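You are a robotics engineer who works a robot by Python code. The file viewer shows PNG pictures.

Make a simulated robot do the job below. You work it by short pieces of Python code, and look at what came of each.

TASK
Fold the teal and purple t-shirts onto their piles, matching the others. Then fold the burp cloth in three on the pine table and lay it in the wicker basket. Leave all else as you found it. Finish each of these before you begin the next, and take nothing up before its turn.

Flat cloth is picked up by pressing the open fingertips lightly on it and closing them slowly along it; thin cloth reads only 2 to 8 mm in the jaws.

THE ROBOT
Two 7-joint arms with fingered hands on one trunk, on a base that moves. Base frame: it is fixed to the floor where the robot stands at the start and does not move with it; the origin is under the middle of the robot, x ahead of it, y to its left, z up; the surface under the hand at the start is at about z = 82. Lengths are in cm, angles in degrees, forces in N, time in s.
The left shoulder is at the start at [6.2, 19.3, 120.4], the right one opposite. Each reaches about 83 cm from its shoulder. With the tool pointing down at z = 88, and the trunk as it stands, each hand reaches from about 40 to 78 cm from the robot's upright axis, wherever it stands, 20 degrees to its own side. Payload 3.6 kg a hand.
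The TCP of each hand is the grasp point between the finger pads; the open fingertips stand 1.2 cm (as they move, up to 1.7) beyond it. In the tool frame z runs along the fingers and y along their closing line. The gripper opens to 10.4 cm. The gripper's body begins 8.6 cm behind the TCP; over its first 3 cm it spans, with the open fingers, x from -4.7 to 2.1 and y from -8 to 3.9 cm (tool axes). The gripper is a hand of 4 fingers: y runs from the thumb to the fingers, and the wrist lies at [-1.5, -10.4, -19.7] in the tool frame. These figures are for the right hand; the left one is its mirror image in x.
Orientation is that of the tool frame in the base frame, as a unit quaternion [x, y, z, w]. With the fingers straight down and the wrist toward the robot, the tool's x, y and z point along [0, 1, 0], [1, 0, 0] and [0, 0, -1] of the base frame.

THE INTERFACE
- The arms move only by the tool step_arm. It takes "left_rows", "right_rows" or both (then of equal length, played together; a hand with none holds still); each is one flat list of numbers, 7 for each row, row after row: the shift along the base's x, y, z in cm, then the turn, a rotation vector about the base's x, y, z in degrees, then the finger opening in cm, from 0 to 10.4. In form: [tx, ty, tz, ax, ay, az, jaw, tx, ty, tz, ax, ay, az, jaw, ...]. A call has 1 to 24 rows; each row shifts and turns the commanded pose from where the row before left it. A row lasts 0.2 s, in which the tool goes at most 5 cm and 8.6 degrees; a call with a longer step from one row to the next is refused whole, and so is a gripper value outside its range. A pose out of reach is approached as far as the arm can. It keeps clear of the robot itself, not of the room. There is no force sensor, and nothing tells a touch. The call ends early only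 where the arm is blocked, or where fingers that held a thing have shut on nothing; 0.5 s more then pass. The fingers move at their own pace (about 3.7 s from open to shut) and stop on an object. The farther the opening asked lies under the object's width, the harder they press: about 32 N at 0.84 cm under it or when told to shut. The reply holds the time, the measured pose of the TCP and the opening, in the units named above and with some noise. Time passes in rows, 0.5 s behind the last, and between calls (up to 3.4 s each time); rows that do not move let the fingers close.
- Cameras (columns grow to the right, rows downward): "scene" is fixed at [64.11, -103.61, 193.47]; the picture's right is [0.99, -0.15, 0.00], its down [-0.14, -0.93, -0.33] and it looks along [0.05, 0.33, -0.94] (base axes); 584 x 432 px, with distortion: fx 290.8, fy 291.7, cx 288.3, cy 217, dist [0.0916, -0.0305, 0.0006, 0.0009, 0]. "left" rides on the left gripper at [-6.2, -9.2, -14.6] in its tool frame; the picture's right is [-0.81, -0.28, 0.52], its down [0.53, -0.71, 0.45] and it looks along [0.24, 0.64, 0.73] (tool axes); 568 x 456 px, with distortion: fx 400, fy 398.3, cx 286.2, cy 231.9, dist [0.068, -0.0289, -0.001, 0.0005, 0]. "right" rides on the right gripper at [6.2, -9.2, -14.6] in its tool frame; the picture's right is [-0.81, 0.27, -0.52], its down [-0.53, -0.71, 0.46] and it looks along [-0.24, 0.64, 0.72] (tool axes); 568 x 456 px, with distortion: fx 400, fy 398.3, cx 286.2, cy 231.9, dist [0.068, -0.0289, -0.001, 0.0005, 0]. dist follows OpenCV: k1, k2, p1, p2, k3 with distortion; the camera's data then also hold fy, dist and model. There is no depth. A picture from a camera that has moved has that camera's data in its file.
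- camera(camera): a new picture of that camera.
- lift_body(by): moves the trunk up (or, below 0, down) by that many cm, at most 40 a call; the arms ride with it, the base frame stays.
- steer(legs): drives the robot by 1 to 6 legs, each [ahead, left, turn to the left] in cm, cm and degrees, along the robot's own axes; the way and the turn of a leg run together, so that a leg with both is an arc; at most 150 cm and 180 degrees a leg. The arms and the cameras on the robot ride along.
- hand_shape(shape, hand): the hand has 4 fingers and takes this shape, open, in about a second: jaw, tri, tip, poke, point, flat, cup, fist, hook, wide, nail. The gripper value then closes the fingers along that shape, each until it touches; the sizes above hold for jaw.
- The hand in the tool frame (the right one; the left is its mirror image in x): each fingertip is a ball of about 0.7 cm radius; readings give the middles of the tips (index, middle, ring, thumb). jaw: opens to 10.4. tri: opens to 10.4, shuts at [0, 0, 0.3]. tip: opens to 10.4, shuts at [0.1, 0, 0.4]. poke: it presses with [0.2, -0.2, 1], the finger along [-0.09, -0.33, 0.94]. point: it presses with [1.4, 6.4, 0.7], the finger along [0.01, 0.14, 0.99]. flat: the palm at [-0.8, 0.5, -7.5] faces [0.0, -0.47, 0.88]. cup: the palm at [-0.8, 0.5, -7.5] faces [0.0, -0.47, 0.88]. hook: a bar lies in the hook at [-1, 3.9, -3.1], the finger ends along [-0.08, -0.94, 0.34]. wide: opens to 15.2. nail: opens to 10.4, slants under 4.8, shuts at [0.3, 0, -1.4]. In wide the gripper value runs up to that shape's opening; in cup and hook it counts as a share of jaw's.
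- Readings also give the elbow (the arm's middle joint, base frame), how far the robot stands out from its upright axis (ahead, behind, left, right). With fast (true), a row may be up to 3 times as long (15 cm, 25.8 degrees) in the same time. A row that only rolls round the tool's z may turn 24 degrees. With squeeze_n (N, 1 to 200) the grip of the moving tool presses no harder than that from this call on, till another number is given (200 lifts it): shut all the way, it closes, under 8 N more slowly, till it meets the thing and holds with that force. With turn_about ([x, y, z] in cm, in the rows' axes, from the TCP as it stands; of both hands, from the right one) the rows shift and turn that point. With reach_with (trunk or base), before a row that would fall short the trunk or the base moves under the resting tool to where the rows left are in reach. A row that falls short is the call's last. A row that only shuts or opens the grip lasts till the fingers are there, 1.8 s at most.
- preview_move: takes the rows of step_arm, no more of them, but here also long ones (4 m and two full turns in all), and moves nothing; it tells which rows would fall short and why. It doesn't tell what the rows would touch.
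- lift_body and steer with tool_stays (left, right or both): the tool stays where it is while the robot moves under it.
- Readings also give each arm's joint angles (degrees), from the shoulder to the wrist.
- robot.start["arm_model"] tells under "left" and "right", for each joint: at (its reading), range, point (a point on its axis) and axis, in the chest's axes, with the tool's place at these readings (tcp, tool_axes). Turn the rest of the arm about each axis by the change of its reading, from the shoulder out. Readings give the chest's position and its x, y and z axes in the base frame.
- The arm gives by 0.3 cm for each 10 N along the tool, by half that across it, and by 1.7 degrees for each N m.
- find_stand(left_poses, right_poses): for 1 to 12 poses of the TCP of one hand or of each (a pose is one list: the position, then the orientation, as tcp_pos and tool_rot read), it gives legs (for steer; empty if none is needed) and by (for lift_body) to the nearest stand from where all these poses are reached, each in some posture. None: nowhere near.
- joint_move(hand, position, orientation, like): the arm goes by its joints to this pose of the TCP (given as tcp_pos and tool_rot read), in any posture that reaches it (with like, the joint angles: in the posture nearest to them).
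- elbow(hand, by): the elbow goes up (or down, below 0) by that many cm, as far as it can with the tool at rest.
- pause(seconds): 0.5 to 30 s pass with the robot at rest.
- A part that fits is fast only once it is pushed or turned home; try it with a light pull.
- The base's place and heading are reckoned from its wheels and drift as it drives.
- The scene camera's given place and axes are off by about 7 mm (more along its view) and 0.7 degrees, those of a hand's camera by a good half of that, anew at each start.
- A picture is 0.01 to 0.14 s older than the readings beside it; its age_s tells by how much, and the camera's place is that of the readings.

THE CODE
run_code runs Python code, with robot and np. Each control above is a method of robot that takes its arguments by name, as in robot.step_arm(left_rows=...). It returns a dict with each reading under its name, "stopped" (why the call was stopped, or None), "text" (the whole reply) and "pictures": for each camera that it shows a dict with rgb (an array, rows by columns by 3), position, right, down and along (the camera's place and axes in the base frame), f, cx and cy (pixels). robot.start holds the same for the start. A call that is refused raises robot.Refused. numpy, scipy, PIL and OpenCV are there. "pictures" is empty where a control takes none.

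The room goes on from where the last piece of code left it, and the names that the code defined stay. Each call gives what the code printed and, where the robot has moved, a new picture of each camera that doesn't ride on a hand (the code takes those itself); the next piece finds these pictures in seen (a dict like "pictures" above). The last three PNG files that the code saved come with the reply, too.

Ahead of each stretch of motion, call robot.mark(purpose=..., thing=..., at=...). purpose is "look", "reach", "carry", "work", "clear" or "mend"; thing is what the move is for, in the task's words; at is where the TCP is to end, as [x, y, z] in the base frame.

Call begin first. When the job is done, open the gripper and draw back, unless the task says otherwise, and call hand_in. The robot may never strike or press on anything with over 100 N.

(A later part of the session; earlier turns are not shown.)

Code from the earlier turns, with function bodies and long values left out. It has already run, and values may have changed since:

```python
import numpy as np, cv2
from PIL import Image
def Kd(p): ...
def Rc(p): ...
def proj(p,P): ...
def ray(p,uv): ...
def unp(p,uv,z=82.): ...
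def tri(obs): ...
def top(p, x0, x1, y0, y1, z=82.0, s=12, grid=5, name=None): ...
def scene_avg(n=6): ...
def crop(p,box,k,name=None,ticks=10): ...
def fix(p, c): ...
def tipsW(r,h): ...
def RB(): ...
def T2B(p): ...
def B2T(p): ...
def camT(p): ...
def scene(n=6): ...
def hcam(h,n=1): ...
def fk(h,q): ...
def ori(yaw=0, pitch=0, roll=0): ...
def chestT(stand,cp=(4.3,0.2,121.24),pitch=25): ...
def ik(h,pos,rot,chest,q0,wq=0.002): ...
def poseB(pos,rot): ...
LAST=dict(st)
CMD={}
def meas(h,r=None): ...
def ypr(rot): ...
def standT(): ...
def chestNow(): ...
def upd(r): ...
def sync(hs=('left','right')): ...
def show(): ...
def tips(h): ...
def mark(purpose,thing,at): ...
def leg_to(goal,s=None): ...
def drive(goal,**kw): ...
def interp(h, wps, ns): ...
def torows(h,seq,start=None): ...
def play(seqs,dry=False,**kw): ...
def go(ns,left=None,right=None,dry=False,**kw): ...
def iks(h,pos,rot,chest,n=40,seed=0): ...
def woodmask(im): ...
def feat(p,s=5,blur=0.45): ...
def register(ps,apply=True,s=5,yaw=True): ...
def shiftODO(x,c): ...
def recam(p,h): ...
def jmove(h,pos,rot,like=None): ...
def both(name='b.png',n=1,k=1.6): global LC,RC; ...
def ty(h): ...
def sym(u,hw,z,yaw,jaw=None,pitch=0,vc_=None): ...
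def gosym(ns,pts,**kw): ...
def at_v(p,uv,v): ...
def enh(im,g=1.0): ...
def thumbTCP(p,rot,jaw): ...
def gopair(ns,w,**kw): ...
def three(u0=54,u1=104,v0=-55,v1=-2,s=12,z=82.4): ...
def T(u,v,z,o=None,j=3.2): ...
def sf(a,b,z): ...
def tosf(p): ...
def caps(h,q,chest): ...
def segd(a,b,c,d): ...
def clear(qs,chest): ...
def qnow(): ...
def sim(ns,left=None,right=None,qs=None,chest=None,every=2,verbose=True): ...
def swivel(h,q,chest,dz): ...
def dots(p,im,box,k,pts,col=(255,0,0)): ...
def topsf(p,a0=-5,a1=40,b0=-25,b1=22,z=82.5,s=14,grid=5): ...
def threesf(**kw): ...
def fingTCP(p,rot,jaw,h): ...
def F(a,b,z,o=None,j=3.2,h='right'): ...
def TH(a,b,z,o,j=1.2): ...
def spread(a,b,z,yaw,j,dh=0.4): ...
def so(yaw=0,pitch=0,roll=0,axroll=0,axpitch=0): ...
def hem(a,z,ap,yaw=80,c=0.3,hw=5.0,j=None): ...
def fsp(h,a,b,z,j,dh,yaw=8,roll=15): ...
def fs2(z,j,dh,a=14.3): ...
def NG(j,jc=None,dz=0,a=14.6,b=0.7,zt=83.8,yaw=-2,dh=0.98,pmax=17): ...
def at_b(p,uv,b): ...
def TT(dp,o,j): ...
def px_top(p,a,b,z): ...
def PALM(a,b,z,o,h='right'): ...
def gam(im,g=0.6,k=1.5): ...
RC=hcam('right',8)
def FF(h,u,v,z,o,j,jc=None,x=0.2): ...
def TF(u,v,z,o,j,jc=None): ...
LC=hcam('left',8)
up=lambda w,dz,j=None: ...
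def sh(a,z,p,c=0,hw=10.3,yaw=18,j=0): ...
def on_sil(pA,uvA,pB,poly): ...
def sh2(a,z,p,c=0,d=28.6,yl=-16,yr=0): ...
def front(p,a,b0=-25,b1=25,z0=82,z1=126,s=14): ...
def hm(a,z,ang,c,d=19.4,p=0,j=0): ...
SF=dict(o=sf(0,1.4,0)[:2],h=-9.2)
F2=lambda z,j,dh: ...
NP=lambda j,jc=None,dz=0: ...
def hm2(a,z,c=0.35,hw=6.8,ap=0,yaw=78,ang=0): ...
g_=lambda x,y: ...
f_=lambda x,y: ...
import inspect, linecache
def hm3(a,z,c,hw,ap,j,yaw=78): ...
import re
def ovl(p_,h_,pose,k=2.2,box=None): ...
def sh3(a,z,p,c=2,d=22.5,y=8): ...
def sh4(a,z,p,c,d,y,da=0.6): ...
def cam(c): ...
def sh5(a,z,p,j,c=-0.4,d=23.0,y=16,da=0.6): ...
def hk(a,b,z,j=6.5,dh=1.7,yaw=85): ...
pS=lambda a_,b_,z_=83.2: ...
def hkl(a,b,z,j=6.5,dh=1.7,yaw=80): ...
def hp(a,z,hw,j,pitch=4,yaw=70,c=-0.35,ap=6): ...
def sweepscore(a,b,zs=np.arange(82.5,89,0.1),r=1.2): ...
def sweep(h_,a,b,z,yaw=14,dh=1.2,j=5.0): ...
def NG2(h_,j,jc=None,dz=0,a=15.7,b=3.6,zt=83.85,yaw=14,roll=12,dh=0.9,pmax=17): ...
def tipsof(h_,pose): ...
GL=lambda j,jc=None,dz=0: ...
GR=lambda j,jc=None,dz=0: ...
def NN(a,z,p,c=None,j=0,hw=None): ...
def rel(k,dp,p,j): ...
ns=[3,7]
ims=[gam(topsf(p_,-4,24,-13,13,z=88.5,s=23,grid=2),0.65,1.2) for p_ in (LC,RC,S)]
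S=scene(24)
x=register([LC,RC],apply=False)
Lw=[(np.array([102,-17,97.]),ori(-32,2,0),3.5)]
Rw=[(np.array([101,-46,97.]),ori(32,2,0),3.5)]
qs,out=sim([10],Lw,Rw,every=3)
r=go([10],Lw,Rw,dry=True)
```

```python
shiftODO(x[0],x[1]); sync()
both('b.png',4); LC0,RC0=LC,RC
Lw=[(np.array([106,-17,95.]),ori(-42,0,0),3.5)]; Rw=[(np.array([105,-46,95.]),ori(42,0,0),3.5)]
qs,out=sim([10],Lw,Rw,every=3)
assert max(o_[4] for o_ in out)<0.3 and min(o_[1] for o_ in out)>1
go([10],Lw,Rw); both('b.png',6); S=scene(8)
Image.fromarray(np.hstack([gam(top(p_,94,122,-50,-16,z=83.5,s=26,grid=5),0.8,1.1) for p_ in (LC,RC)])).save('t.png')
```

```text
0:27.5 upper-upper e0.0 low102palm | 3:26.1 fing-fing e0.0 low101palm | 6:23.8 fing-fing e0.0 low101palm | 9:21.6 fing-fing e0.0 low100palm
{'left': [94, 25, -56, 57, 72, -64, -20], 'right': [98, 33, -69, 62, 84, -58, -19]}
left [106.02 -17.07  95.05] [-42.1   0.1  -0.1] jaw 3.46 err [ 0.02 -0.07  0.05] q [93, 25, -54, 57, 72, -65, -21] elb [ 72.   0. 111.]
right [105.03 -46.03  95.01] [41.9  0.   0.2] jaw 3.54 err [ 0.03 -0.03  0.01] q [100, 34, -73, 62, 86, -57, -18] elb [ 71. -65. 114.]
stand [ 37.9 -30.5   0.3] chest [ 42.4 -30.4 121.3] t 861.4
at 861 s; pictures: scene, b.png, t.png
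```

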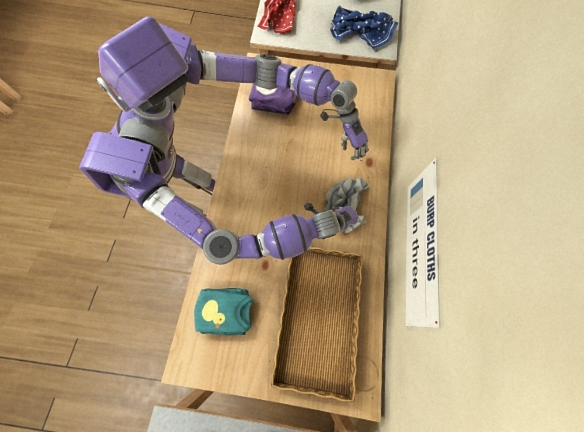

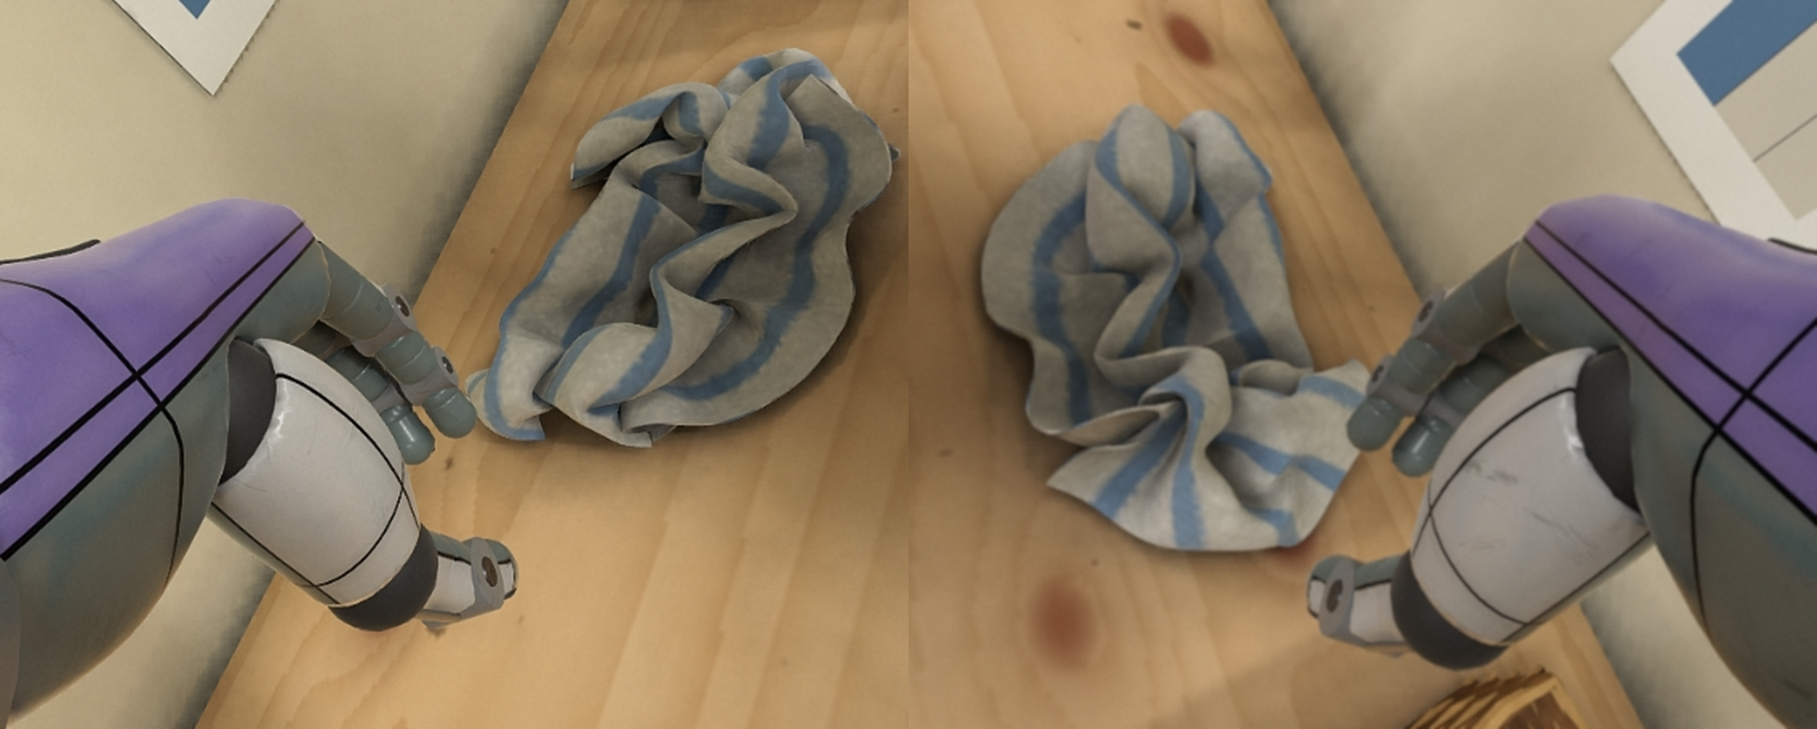

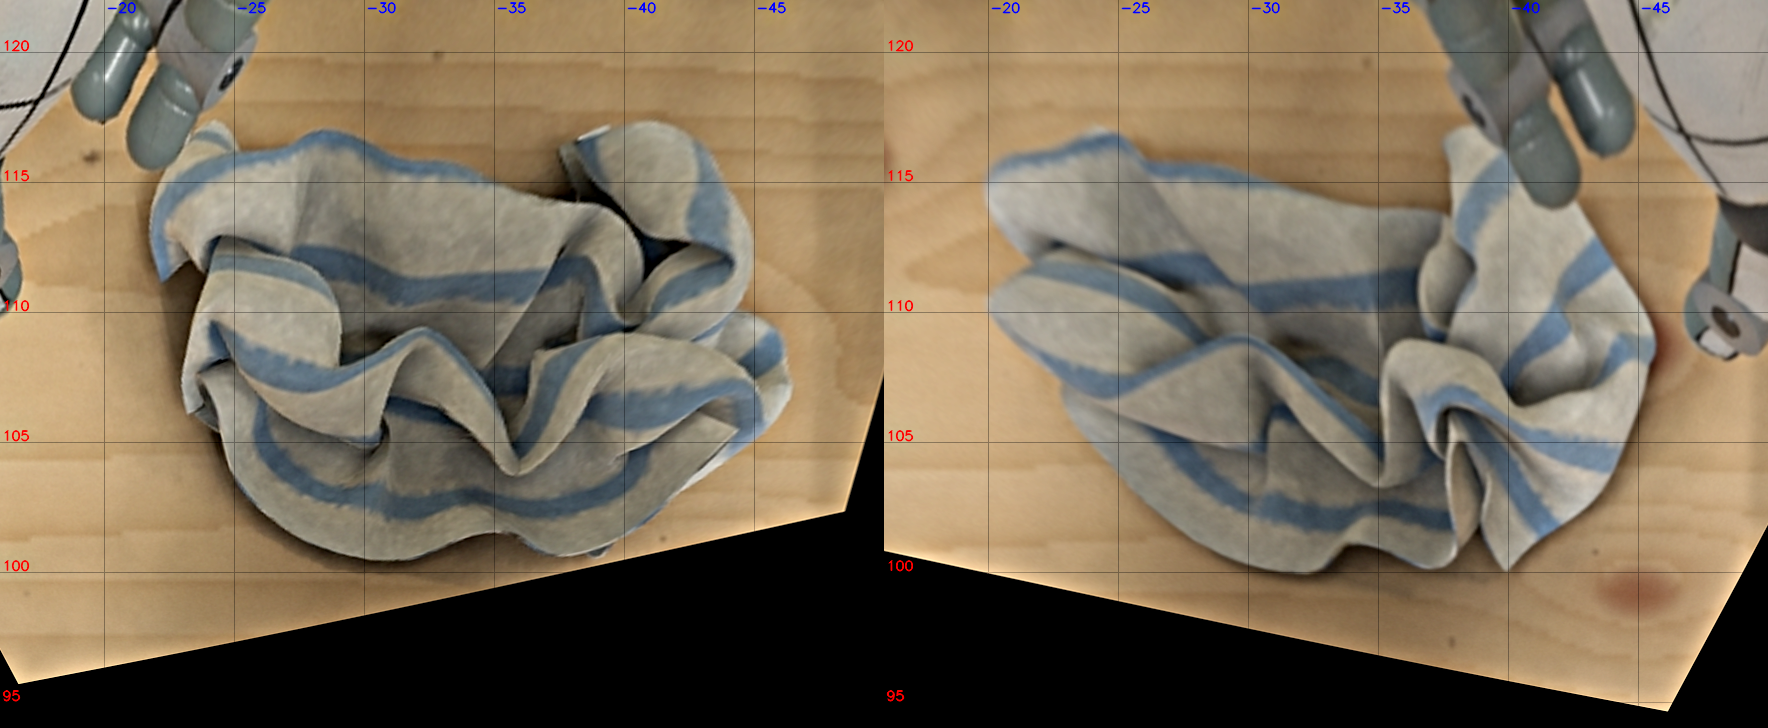

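```python
def wallview(p,u,v0,v1,z0,z1,s=20):
    zs=z1-np.arange(int((z1-z0)*s))/s; vs=v1-np.arange(int((v1-v0)*s))/s
    Zz,Vv=np.meshgrid(zs,vs,indexing='ij'); X=np.c_[np.full(Zz.size,u),Vv.ravel(),Zz.ravel()]
    uv=proj(p,X).astype('f4').reshape(Zz.shape+(2,)); return cv2.remap(p['rgb'],uv[...,0],uv[...,1],cv2.INTER_CUBIC)
Image.fromarray(np.hstack([wallview(RC0,127,-60,-28,98,128),wallview(S,127,-90,-28,98,128)])).save('a.png')
Image.fromarray(np.hstack([gam(crop(LC,(280,190,480,300),5),0.8,1.1),gam(crop(RC,(60,220,200,330),5),0.8,1.1)])).save('c.png')
Image.fromarray(gam(crop(LC0,(275,130,420,210),8),0.8,1.1)).save('d.png')
for nm,obs in [('NR corner',[(LC,g_(899,155)),(RC,f_(1048,486)),(LC0,g_(749,124)),(RC0,f_(1344,455))]),('NL corner',[(LC,g_(650,446)),(LC0,g_(558,307))]),('FL',[(LC,g_(543,440)),(LC0,g_(497,306))]),('FR',[(LC,g_(572,180)),(RC,f_(1358,360))])]:
    X,e=tri(obs); print(nm,np.round(X,1),e)
```

```text
NR corner [100.6 -39.7  82.5] [array([2.7, 0.8]), array([ 4.6, -2.8]), array([3. , 1.2]), array([ 2.4, -0.9])]
NL corner [106.7 -23.6  82.2] [array([-0.1,  0.2]), array([ 0.1, -0.1])]
FL [112.  -22.4  82.3] [array([-0.,  0.]), array([ 0., -0.])]
FR [116.4 -37.8  83.9] [array([-1. , -0.5]), array([-1. ,  0.5])]
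at 861 s; pictures: a.png, c.png, d.png
```

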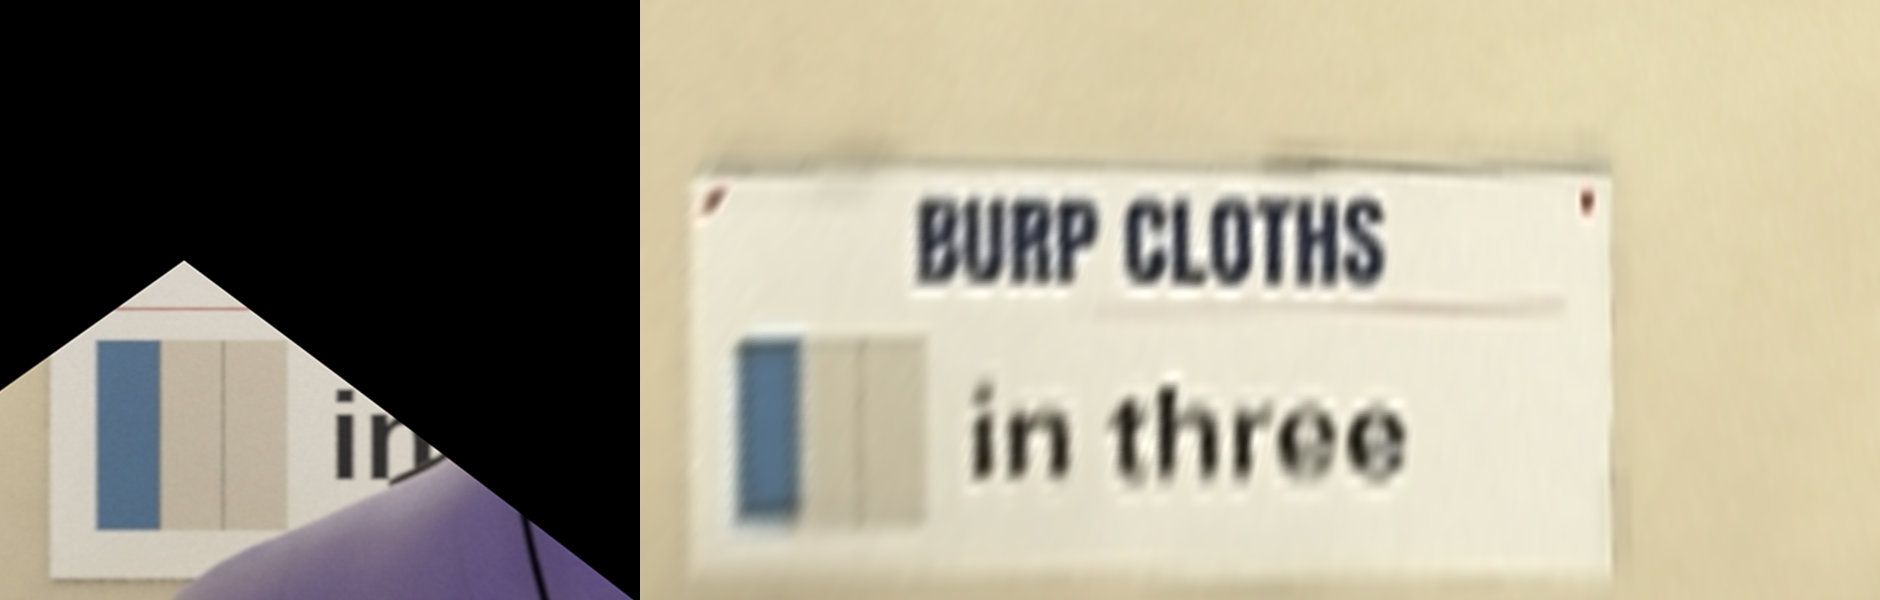

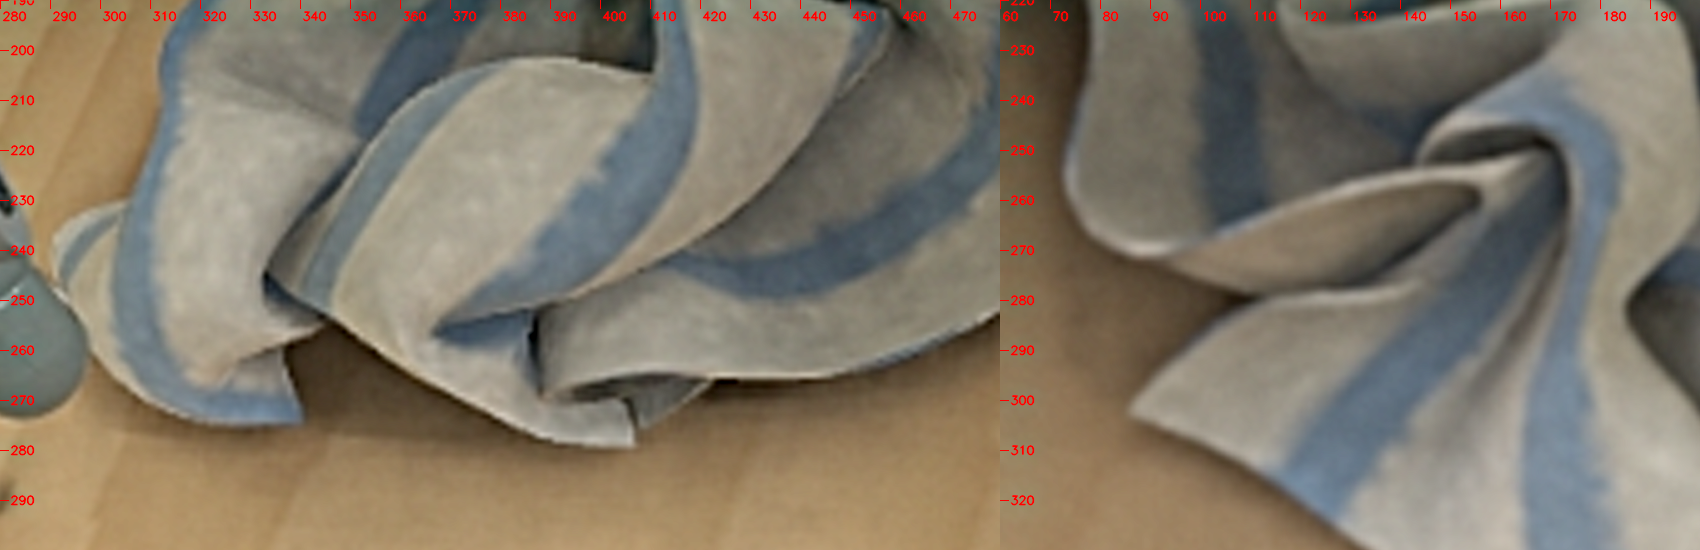

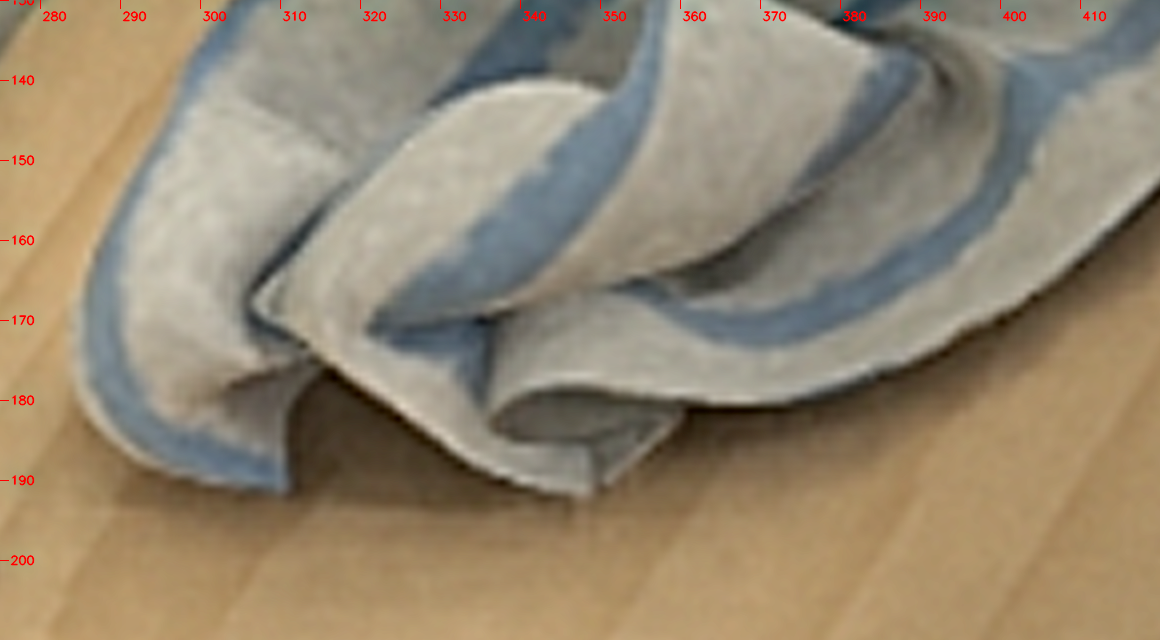

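```python
def TH(p,yaw,pitch,j,jc=None,roll=0):
    o=ori(yaw,pitch,roll); return (thumbTCP(p,o,j),o,j if jc is None else jc)
def tipsT(h_,pose):
    j=pose[2]; sg=1 if h_=='right' else -1
    T=np.array([[0.6*sg,j/2+0.7,0.35],[-1.1*sg,j/2+0.7,0.35],[-2.75*sg,j/2+0.8,0],[0,-j/2-0.7,0.3]])
    return np.round(pose[0]+pose[1].apply(T),1).tolist()
pl=TH((103.2,-23.7,82.85),-48,18,3.2); pr=(np.array([103.4,-40.8,82.95]),ori(-12,0,0),3.0)
Lw=[up(pl,6),up(pl,3.2)]; Rw=[up(pr,7),up(pr,4.2)]
ns=[8,3]
qs,out=sim(ns+[3],Lw+[pl],Rw+[pr],every=2)
assert max(o_[4] for o_ in out)<0.2 and min(o_[1] for o_ in out)>1
mark('reach','burp cloth',pr[0])
go(ns,Lw,Rw); both('b.png',4)
Image.fromarray(np.hstack([ovl(LC,'left',pl,box=(150,130,568,456)),ovl(RC,'right',pr,box=(0,130,418,456))])).save('a.png')
Image.fromarray(np.hstack([gam(top(p_,96,114,-47,-19,z=83.0,s=32,grid=2),0.8,1.1) for p_ in (LC,RC)])).save('t.png')
```

```text
1:17.2 fing-fing e0.0 low99palm | 3:13.7 fing-fing e0.0 low98palm | 5:11.5 fing-fing e0.0 low96palm | 7:8.9 palm-cam e0.0 low94palm | 9:8.9 palm-cam e0.0 low93palm | 11:8.8 palm-cam e0.0 low91palm | 13:8.5 palm-cam e0.0 low88palm
{'left': [75, 21, -50, 59, 77, -39, -38], 'right': [89, 23, -80, 70, 33, -65, 69]}
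left [104.57 -25.27  87.08] [-48.1  17.9  -0. ] jaw 3.31 err [ 0.01 -0.05  0.02] q [77, 23, -52, 64, 76, -41, -32] elb [ 68.  -1. 104.]
right [103.39 -40.92  87.13] [-11.9   0.1  -0.1] jaw 2.95 err [-0.01 -0.12 -0.02] q [96, 25, -84, 75, 39, -68, 71] elb [ 72. -60. 111.]
stand [ 37.9 -30.5   0.3] chest [ 42.4 -30.4 121.4] t 864.1
at 864 s; pictures: scene, b.png, a.png, t.png
```

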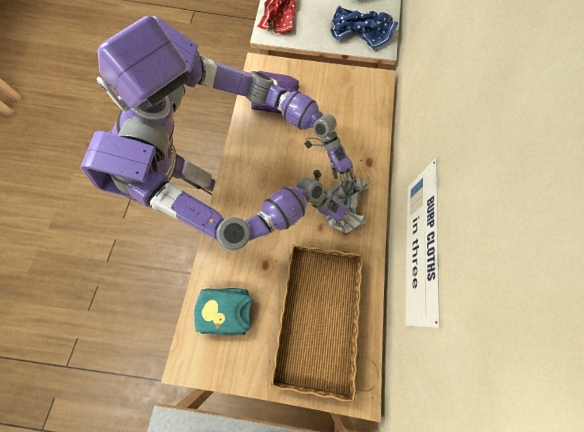

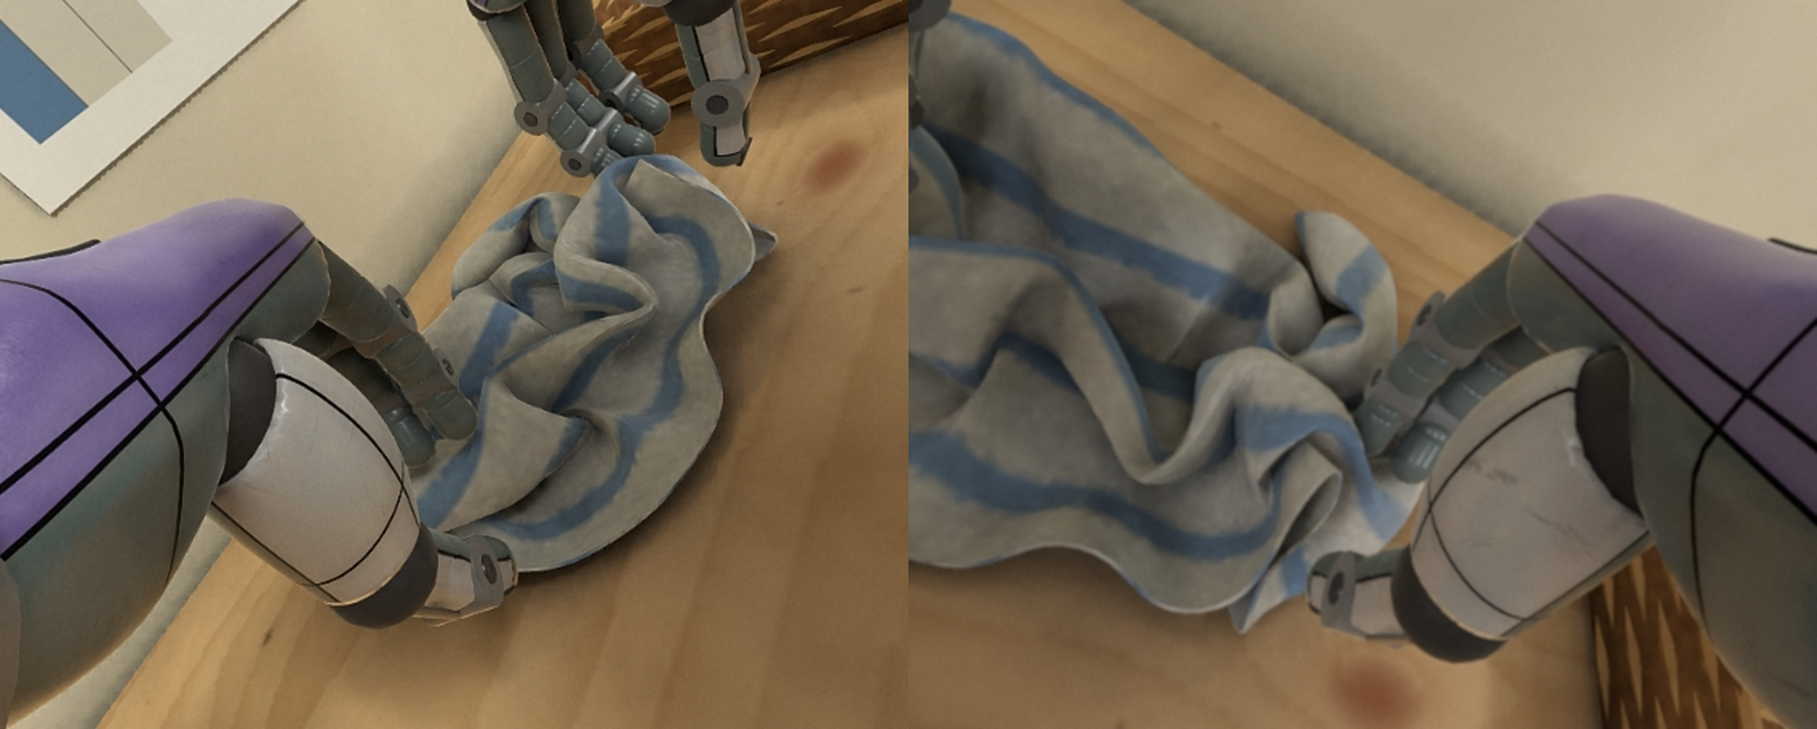

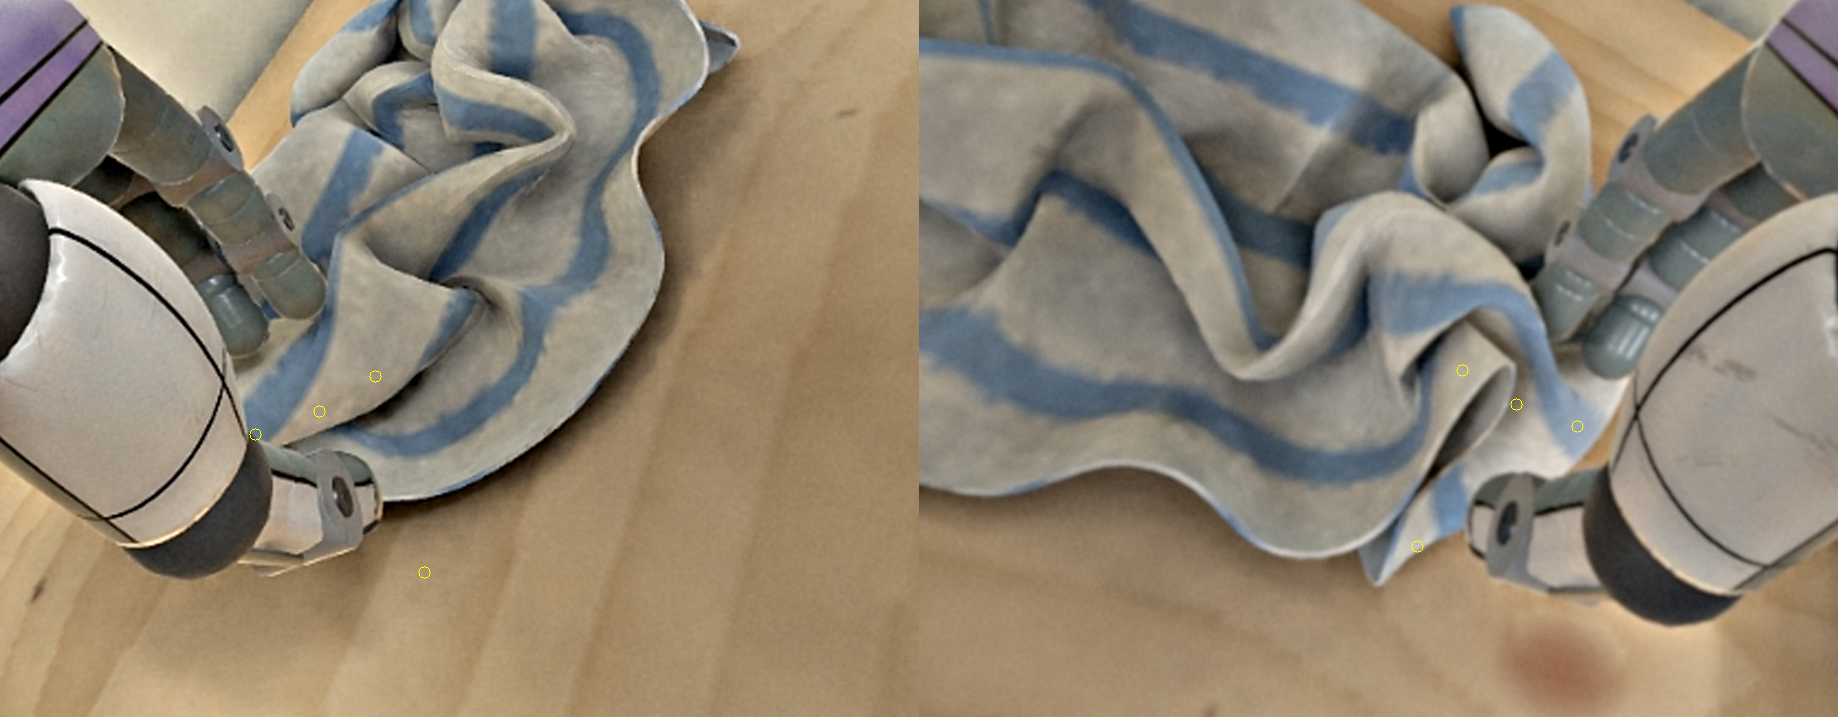

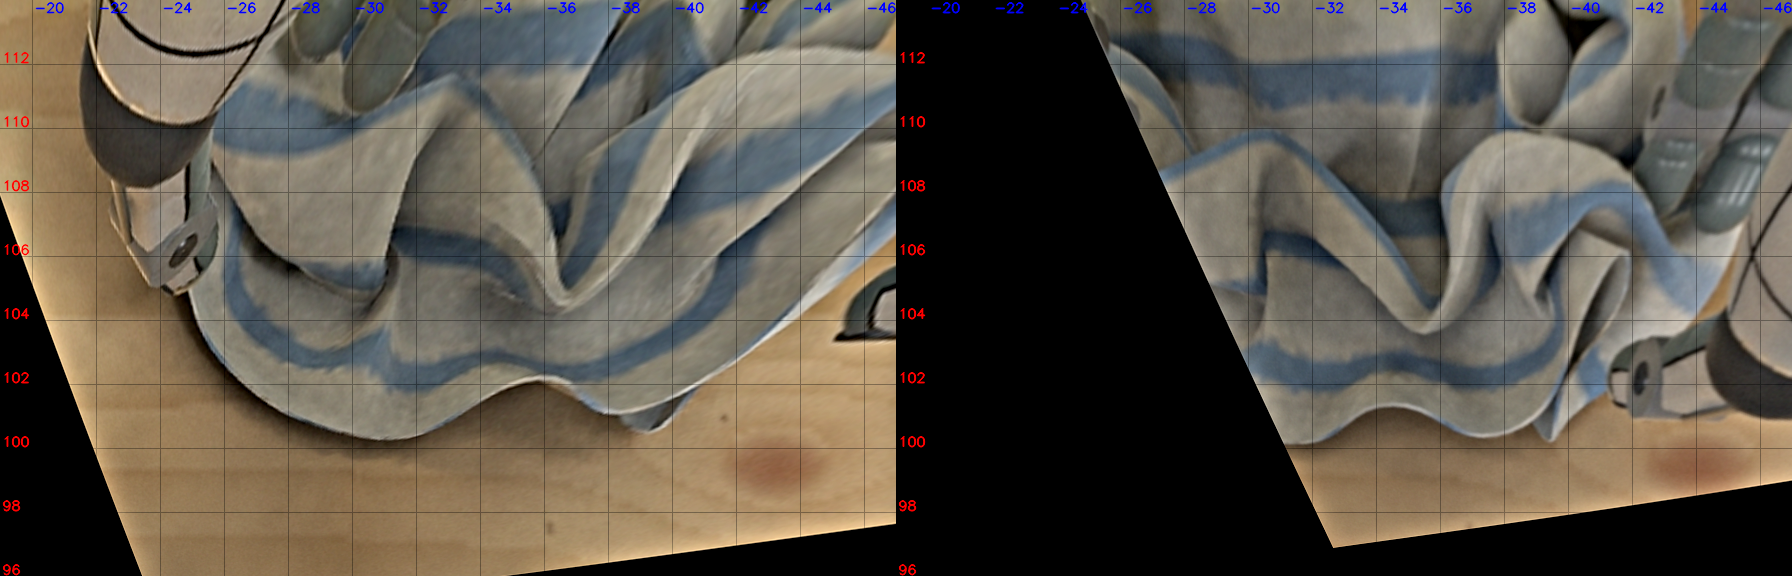

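```python
pr=(np.array([103.6,-40.7,82.95]),ori(-18,0,0),2.9)
Lw=[TH((103.3,-23.8,85),-48,23,2.2),TH((103.5,-24.0,82.85),-48,25,2.0),TH((104.8,-25.4,82.85),-48,28,1.2),TH((105.0,-25.6,82.88),-48,30,0.3,0),(None,)]
Rw=[up(pr,2.2),pr,(pr[0],None,1.3),(pr[0]+[0,0,.06],None,0),(None,)]
ns=[3,3,5,4,3]
qs,out=sim(ns,Lw,Rw,every=3)
assert max(o_[4] for o_ in out)<0.2 and min(o_[1] for o_ in out)>1
go(ns,Lw,Rw,squeeze_n=20); both('c.png',2)
print(LAST['left_fingertips'],LAST['right_fingertips'])
Lw=[(np.array([103.0,-23.5,89.5]),ori(-38,20),0)]; Rw=[(np.array([101.5,-42.3,89.5]),ori(-6,5),0)]
mark('work','burp cloth',(68,-43,84))
go([6],Lw,Rw); both('b.png',3)
print(LAST['left_fingertips'],LAST['right_fingertips'])
```

```text
2:7.8 fing-cam e0.0 low90palm | 5:7.8 fing-cam e0.0 low88palm | 8:7.8 fing-cam e0.0 low88palm | 11:7.9 fing-cam e0.0 low87palm | 14:8.0 fing-cam e0.0 low87palm | 17:8.0 fing-cam e0.0 low87palm
{'left': [68, 18, -41, 56, 92, -33, -61], 'right': [92, 21, -85, 68, 35, -67, 77]}
left [105.31 -26.03  83.62] [-47.9  30.2   0.2] jaw 0.42 err [-0.04 -0.04  0.05] q [68, 18, -42, 56, 92, -32, -60] elb [ 66.  -3. 100.]
right [103.67 -40.8   83.31] [-17.8   0.4   0. ] jaw 0.79 err [ 0.07 -0.1   0.3 ] q [92, 21, -84, 68, 34, -67, 76] elb [ 72. -58. 109.]
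stand [ 37.9 -30.5   0.3] chest [ 42.3 -30.4 121.4] t 868.2
[[-0.68, 0.74, 0.33], [1.06, 0.5, 0.21], [2.83, 0.47, 0.19], [0.0, 0.24, -0.24]] [[0.72, 1.16, 0.34], [-1.01, 1.07, 0.36], [-2.83, 0.67, 0.07], [0.14, -0.33, 0.02]]
left [103.06 -23.55  89.53] [-37.9  20.1   0.2] jaw 0.23 err [ 0.06 -0.05  0.03] q [73, 30, -51, 81, 55, -40, -3] elb [ 66.   3. 103.]
right [101.5  -42.42  89.49] [-6.1  5.2 -0.1] jaw 0.75 err [-0.   -0.12 -0.01] q [96, 34, -85, 89, 35, -67, 72] elb [ 71. -64. 112.]
stand [ 37.9 -30.5   0.3] chest [ 42.4 -30.4 121.3] t 869.9
[[-0.51, 0.71, 0.42], [1.07, 0.83, 0.31], [2.83, 0.33, -0.02], [0.09, -0.39, 0.12]] [[0.72, 1.16, 0.34], [-1.0, 1.13, 0.45], [-2.8, 0.6, 0.15], [0.14, -0.33, 0.02]]
at 870 s; pictures: scene, c.png, b.png
```

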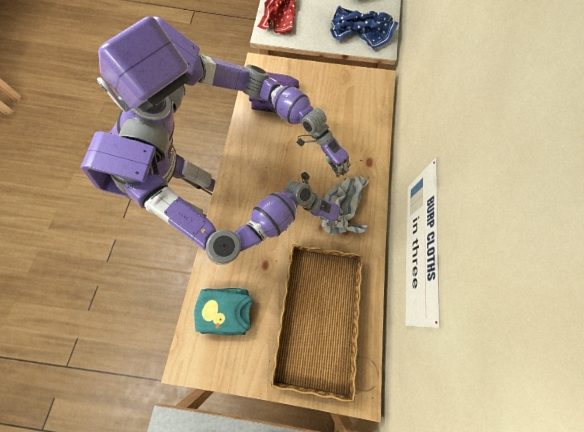

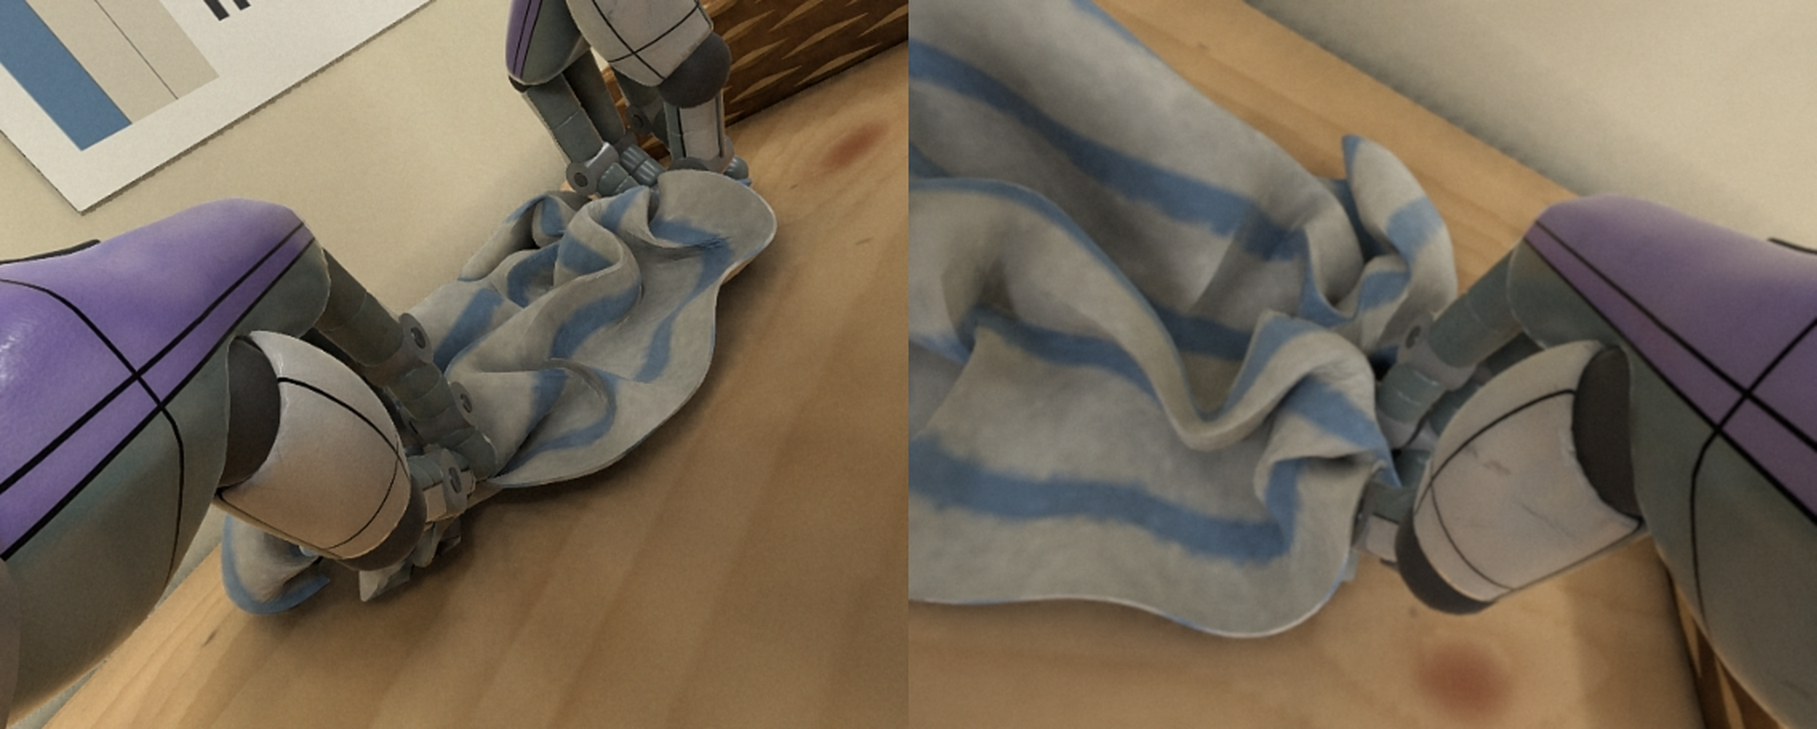

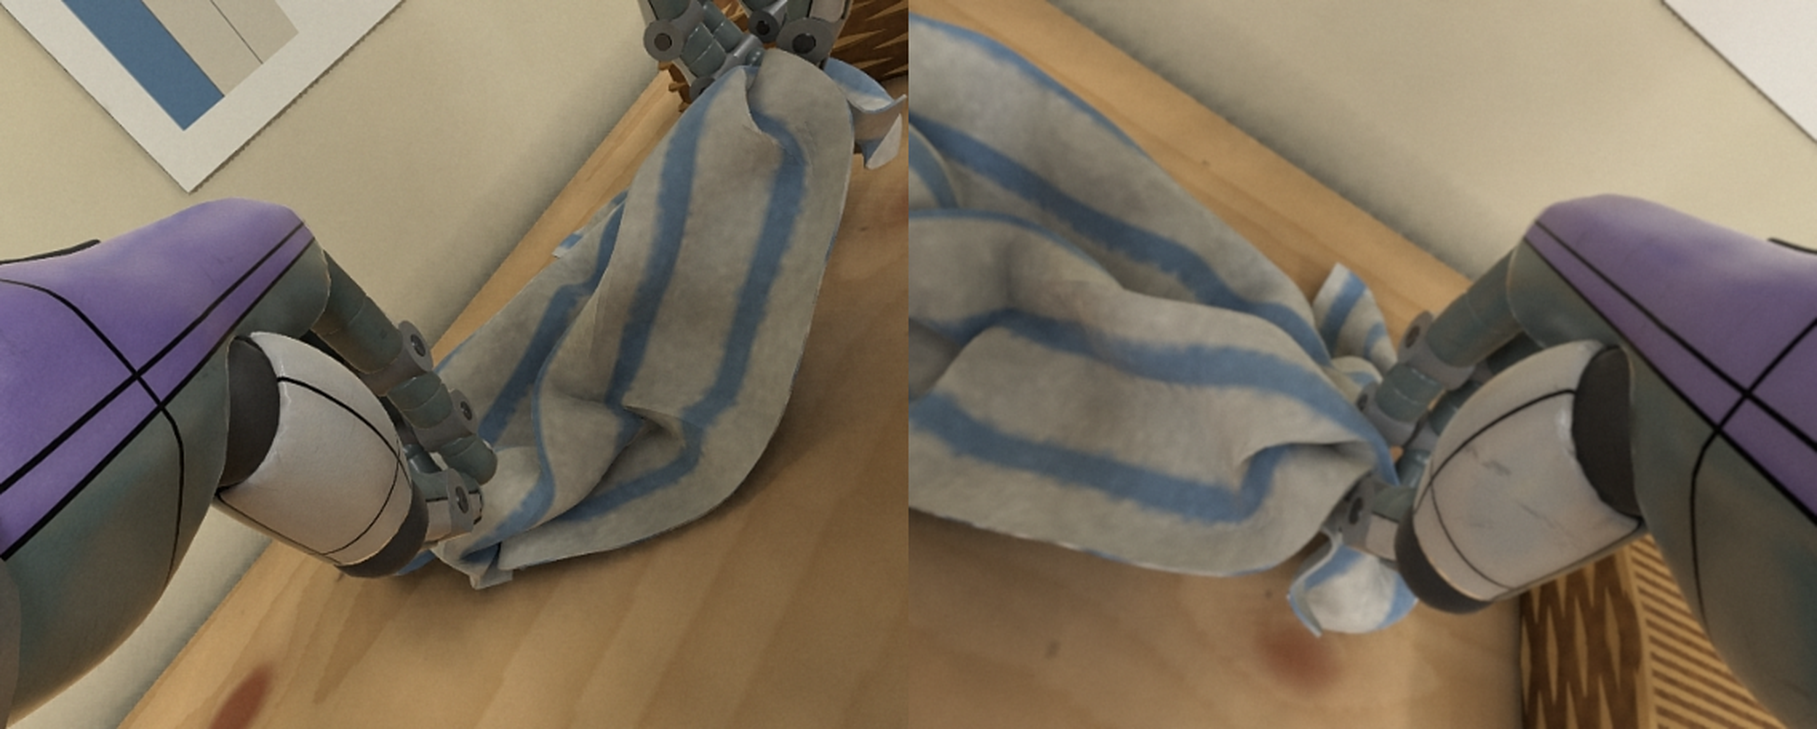

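```python
Lw=[(np.array([100,-19,92]),ori(-42,10),2.0),(np.array([96,-18,93]),ori(-45,0),3.0)]
Rw=[(np.array([97,-43.5,94.5]),ori(0,5),0),(np.array([89,-44,96]),ori(10,5),0)]
ns=[5,6]
qs,out=sim(ns,Lw,Rw,every=3)
assert max(o_[4] for o_ in out)<0.2 and min(o_[1] for o_ in out)>1
mark('mend','burp cloth',Rw[-1][0])
go(ns,Lw,Rw); both('b.png',3); S=scene(8)
Image.fromarray(np.hstack([gam(top(p_,84,120,-52,-16,z=82.6,s=17,grid=5),0.8,1.1) for p_ in (LC,RC,S)])).save('t.png')
```

```text
1:14.5 cam-cam e0.0 low95palm | 4:17.7 cam-cam e0.0 low97palm | 7:19.5 cam-cam e0.0 low98palm | 10:21.1 cam-cam e0.0 low98palm
{'left': [81, 39, -54, 91, 67, -66, -5], 'right': [100, 55, -83, 124, 42, -69, 66]}
left [ 96.03 -18.07  93.05] [-45.1  -0.    0. ] jaw 2.87 err [ 0.03 -0.07  0.05] q [81, 39, -54, 91, 67, -66, -5] elb [ 66.   7. 108.]
right [ 88.98 -44.02  96.02] [10.2  5.  -0. ] jaw 0.75 err [-0.02 -0.02  0.02] q [100, 55, -84, 124, 42, -69, 66] elb [ 64. -73. 115.]
stand [ 37.9 -30.5   0.3] chest [ 42.4 -30.4 121.3] t 872.7
at 873 s; pictures: scene, b.png, t.png
```

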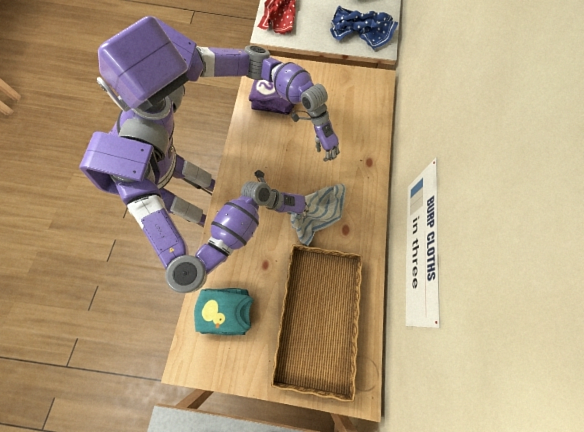

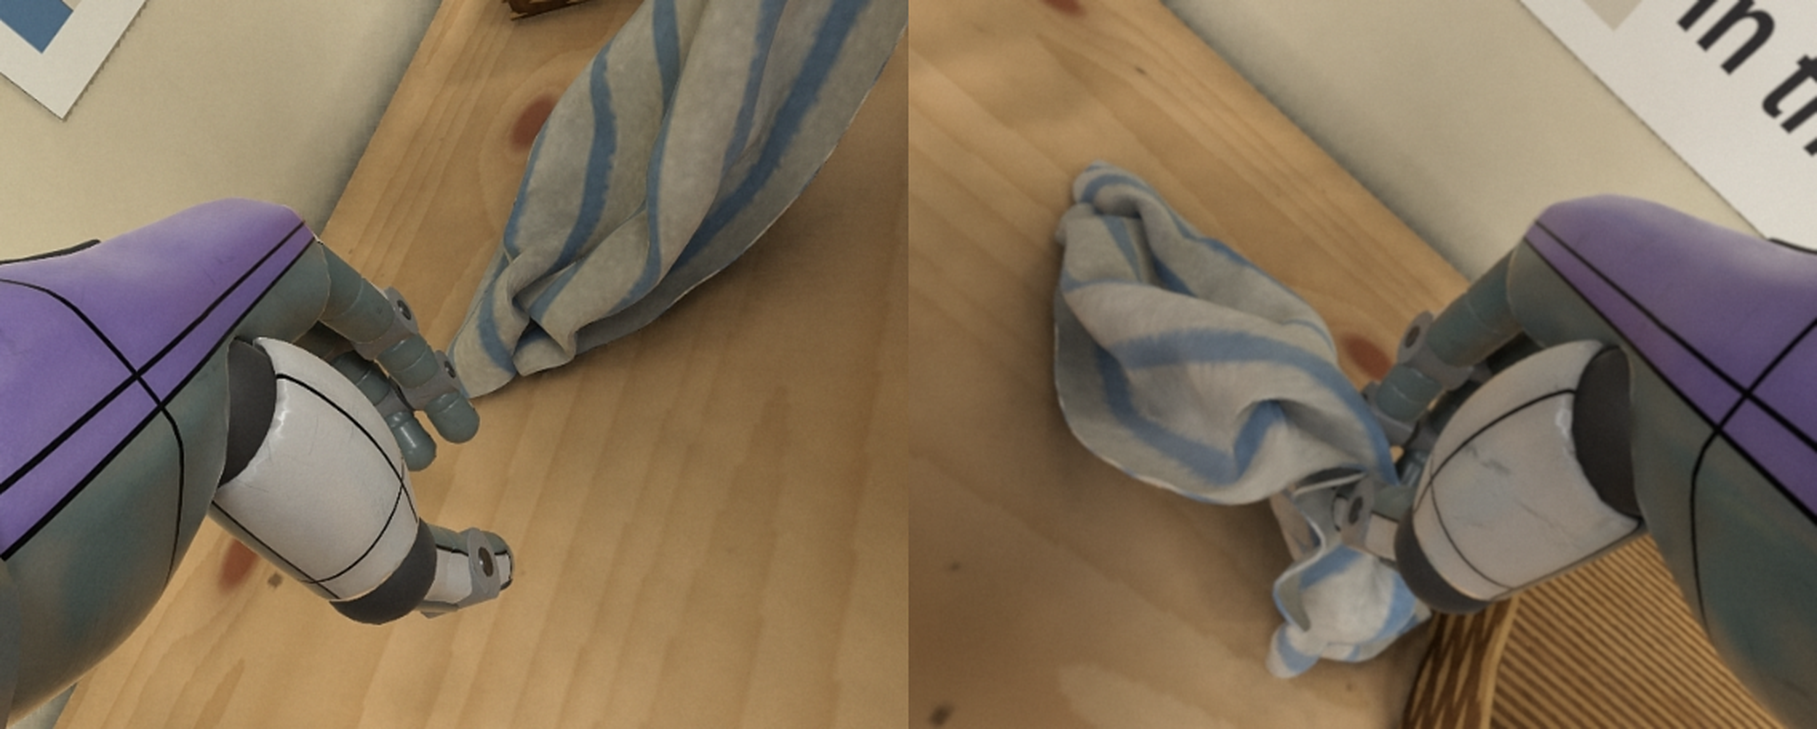

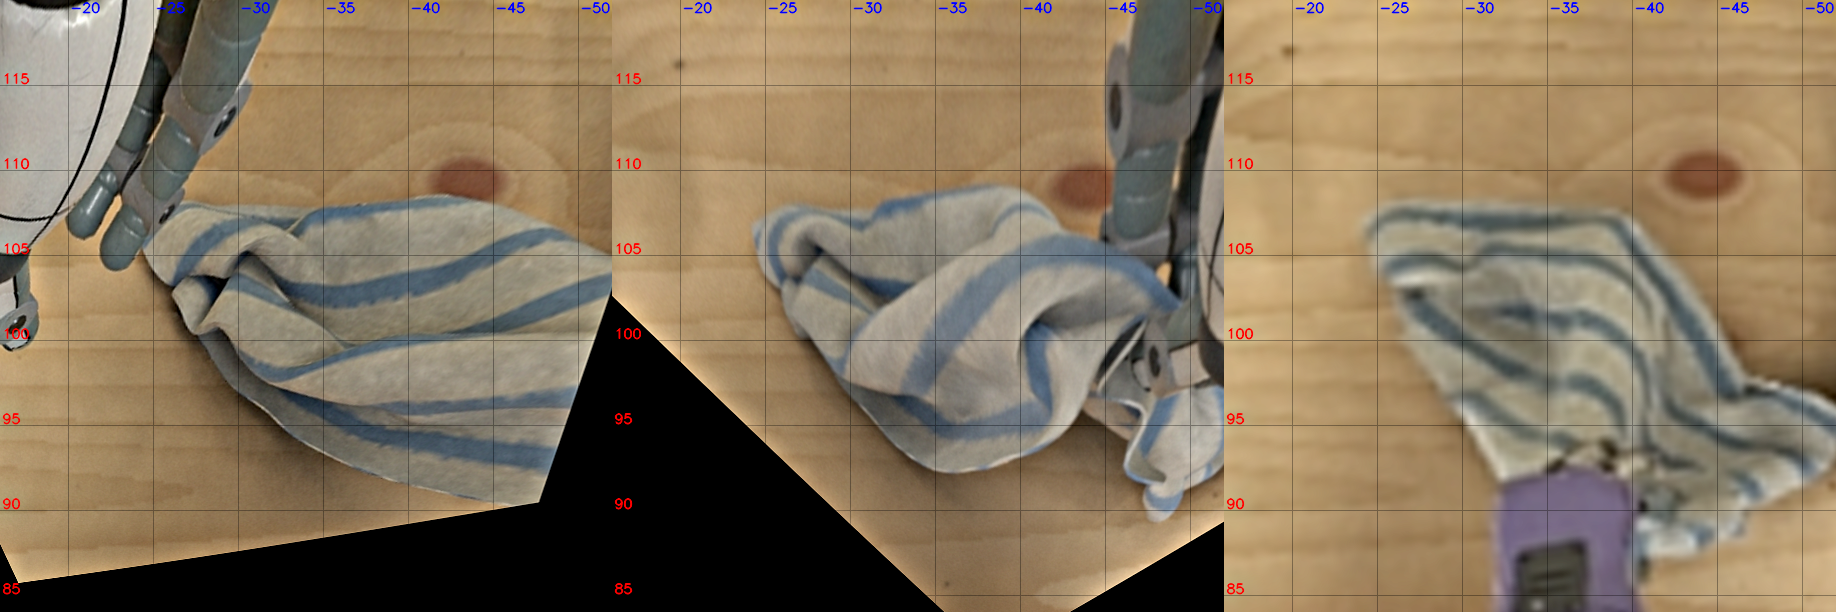

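```python
Lw=[(np.array([90,-15,98]),so(-40,5,0,-15),3.5),(np.array([86,-17,101]),so(-30,5,0,-35),4.0)]
Rw=[(np.array([92,-40,108]),ori(8,6),0),(np.array([92,-38,121]),ori(5,8),0)]
ns=[6,7]
qs,out=sim(ns,Lw,Rw,every=3)
assert max(o_[4] for o_ in out)<0.2 and min(o_[1] for o_ in out)>1
mark('mend','burp cloth',Rw[-1][0])
go(ns,Lw,Rw); both('b.png',3); S=scene(8)
Image.fromarray(gam(crop(S,(280,140,370,240),8),0.8,1.1)).save('c.png')
```

```text
0:21.0 fing-fing e0.0 low99palm | 3:21.4 fing-fing e0.0 low102palm | 6:22.2 fing-thumb e0.0 low103palm | 9:23.1 fing-thumb e0.0 low103palm | 12:24.5 fing-thumb e0.0 low103palm
{'left': [54, 66, -35, 120, 85, -34, 17], 'right': [128, 36, -70, 107, 67, -94, 62]}
left [ 85.96 -17.13 101.03] [-22.6  20.8 -32.1] jaw 3.87 err [-0.04 -0.13  0.03] q [55, 66, -35, 120, 84, -34, 18] elb [ 53.  17. 109.]
right [ 91.98 -38.1  120.96] [5.2 7.8 0.2] jaw 0.75 err [-0.02 -0.1  -0.04] q [127, 36, -69, 107, 66, -94, 61] elb [ 70. -66. 127.]
stand [ 37.9 -30.5   0.3] chest [ 42.4 -30.4 121.3] t 876.1
at 878 s; pictures: scene, b.png, c.png
```

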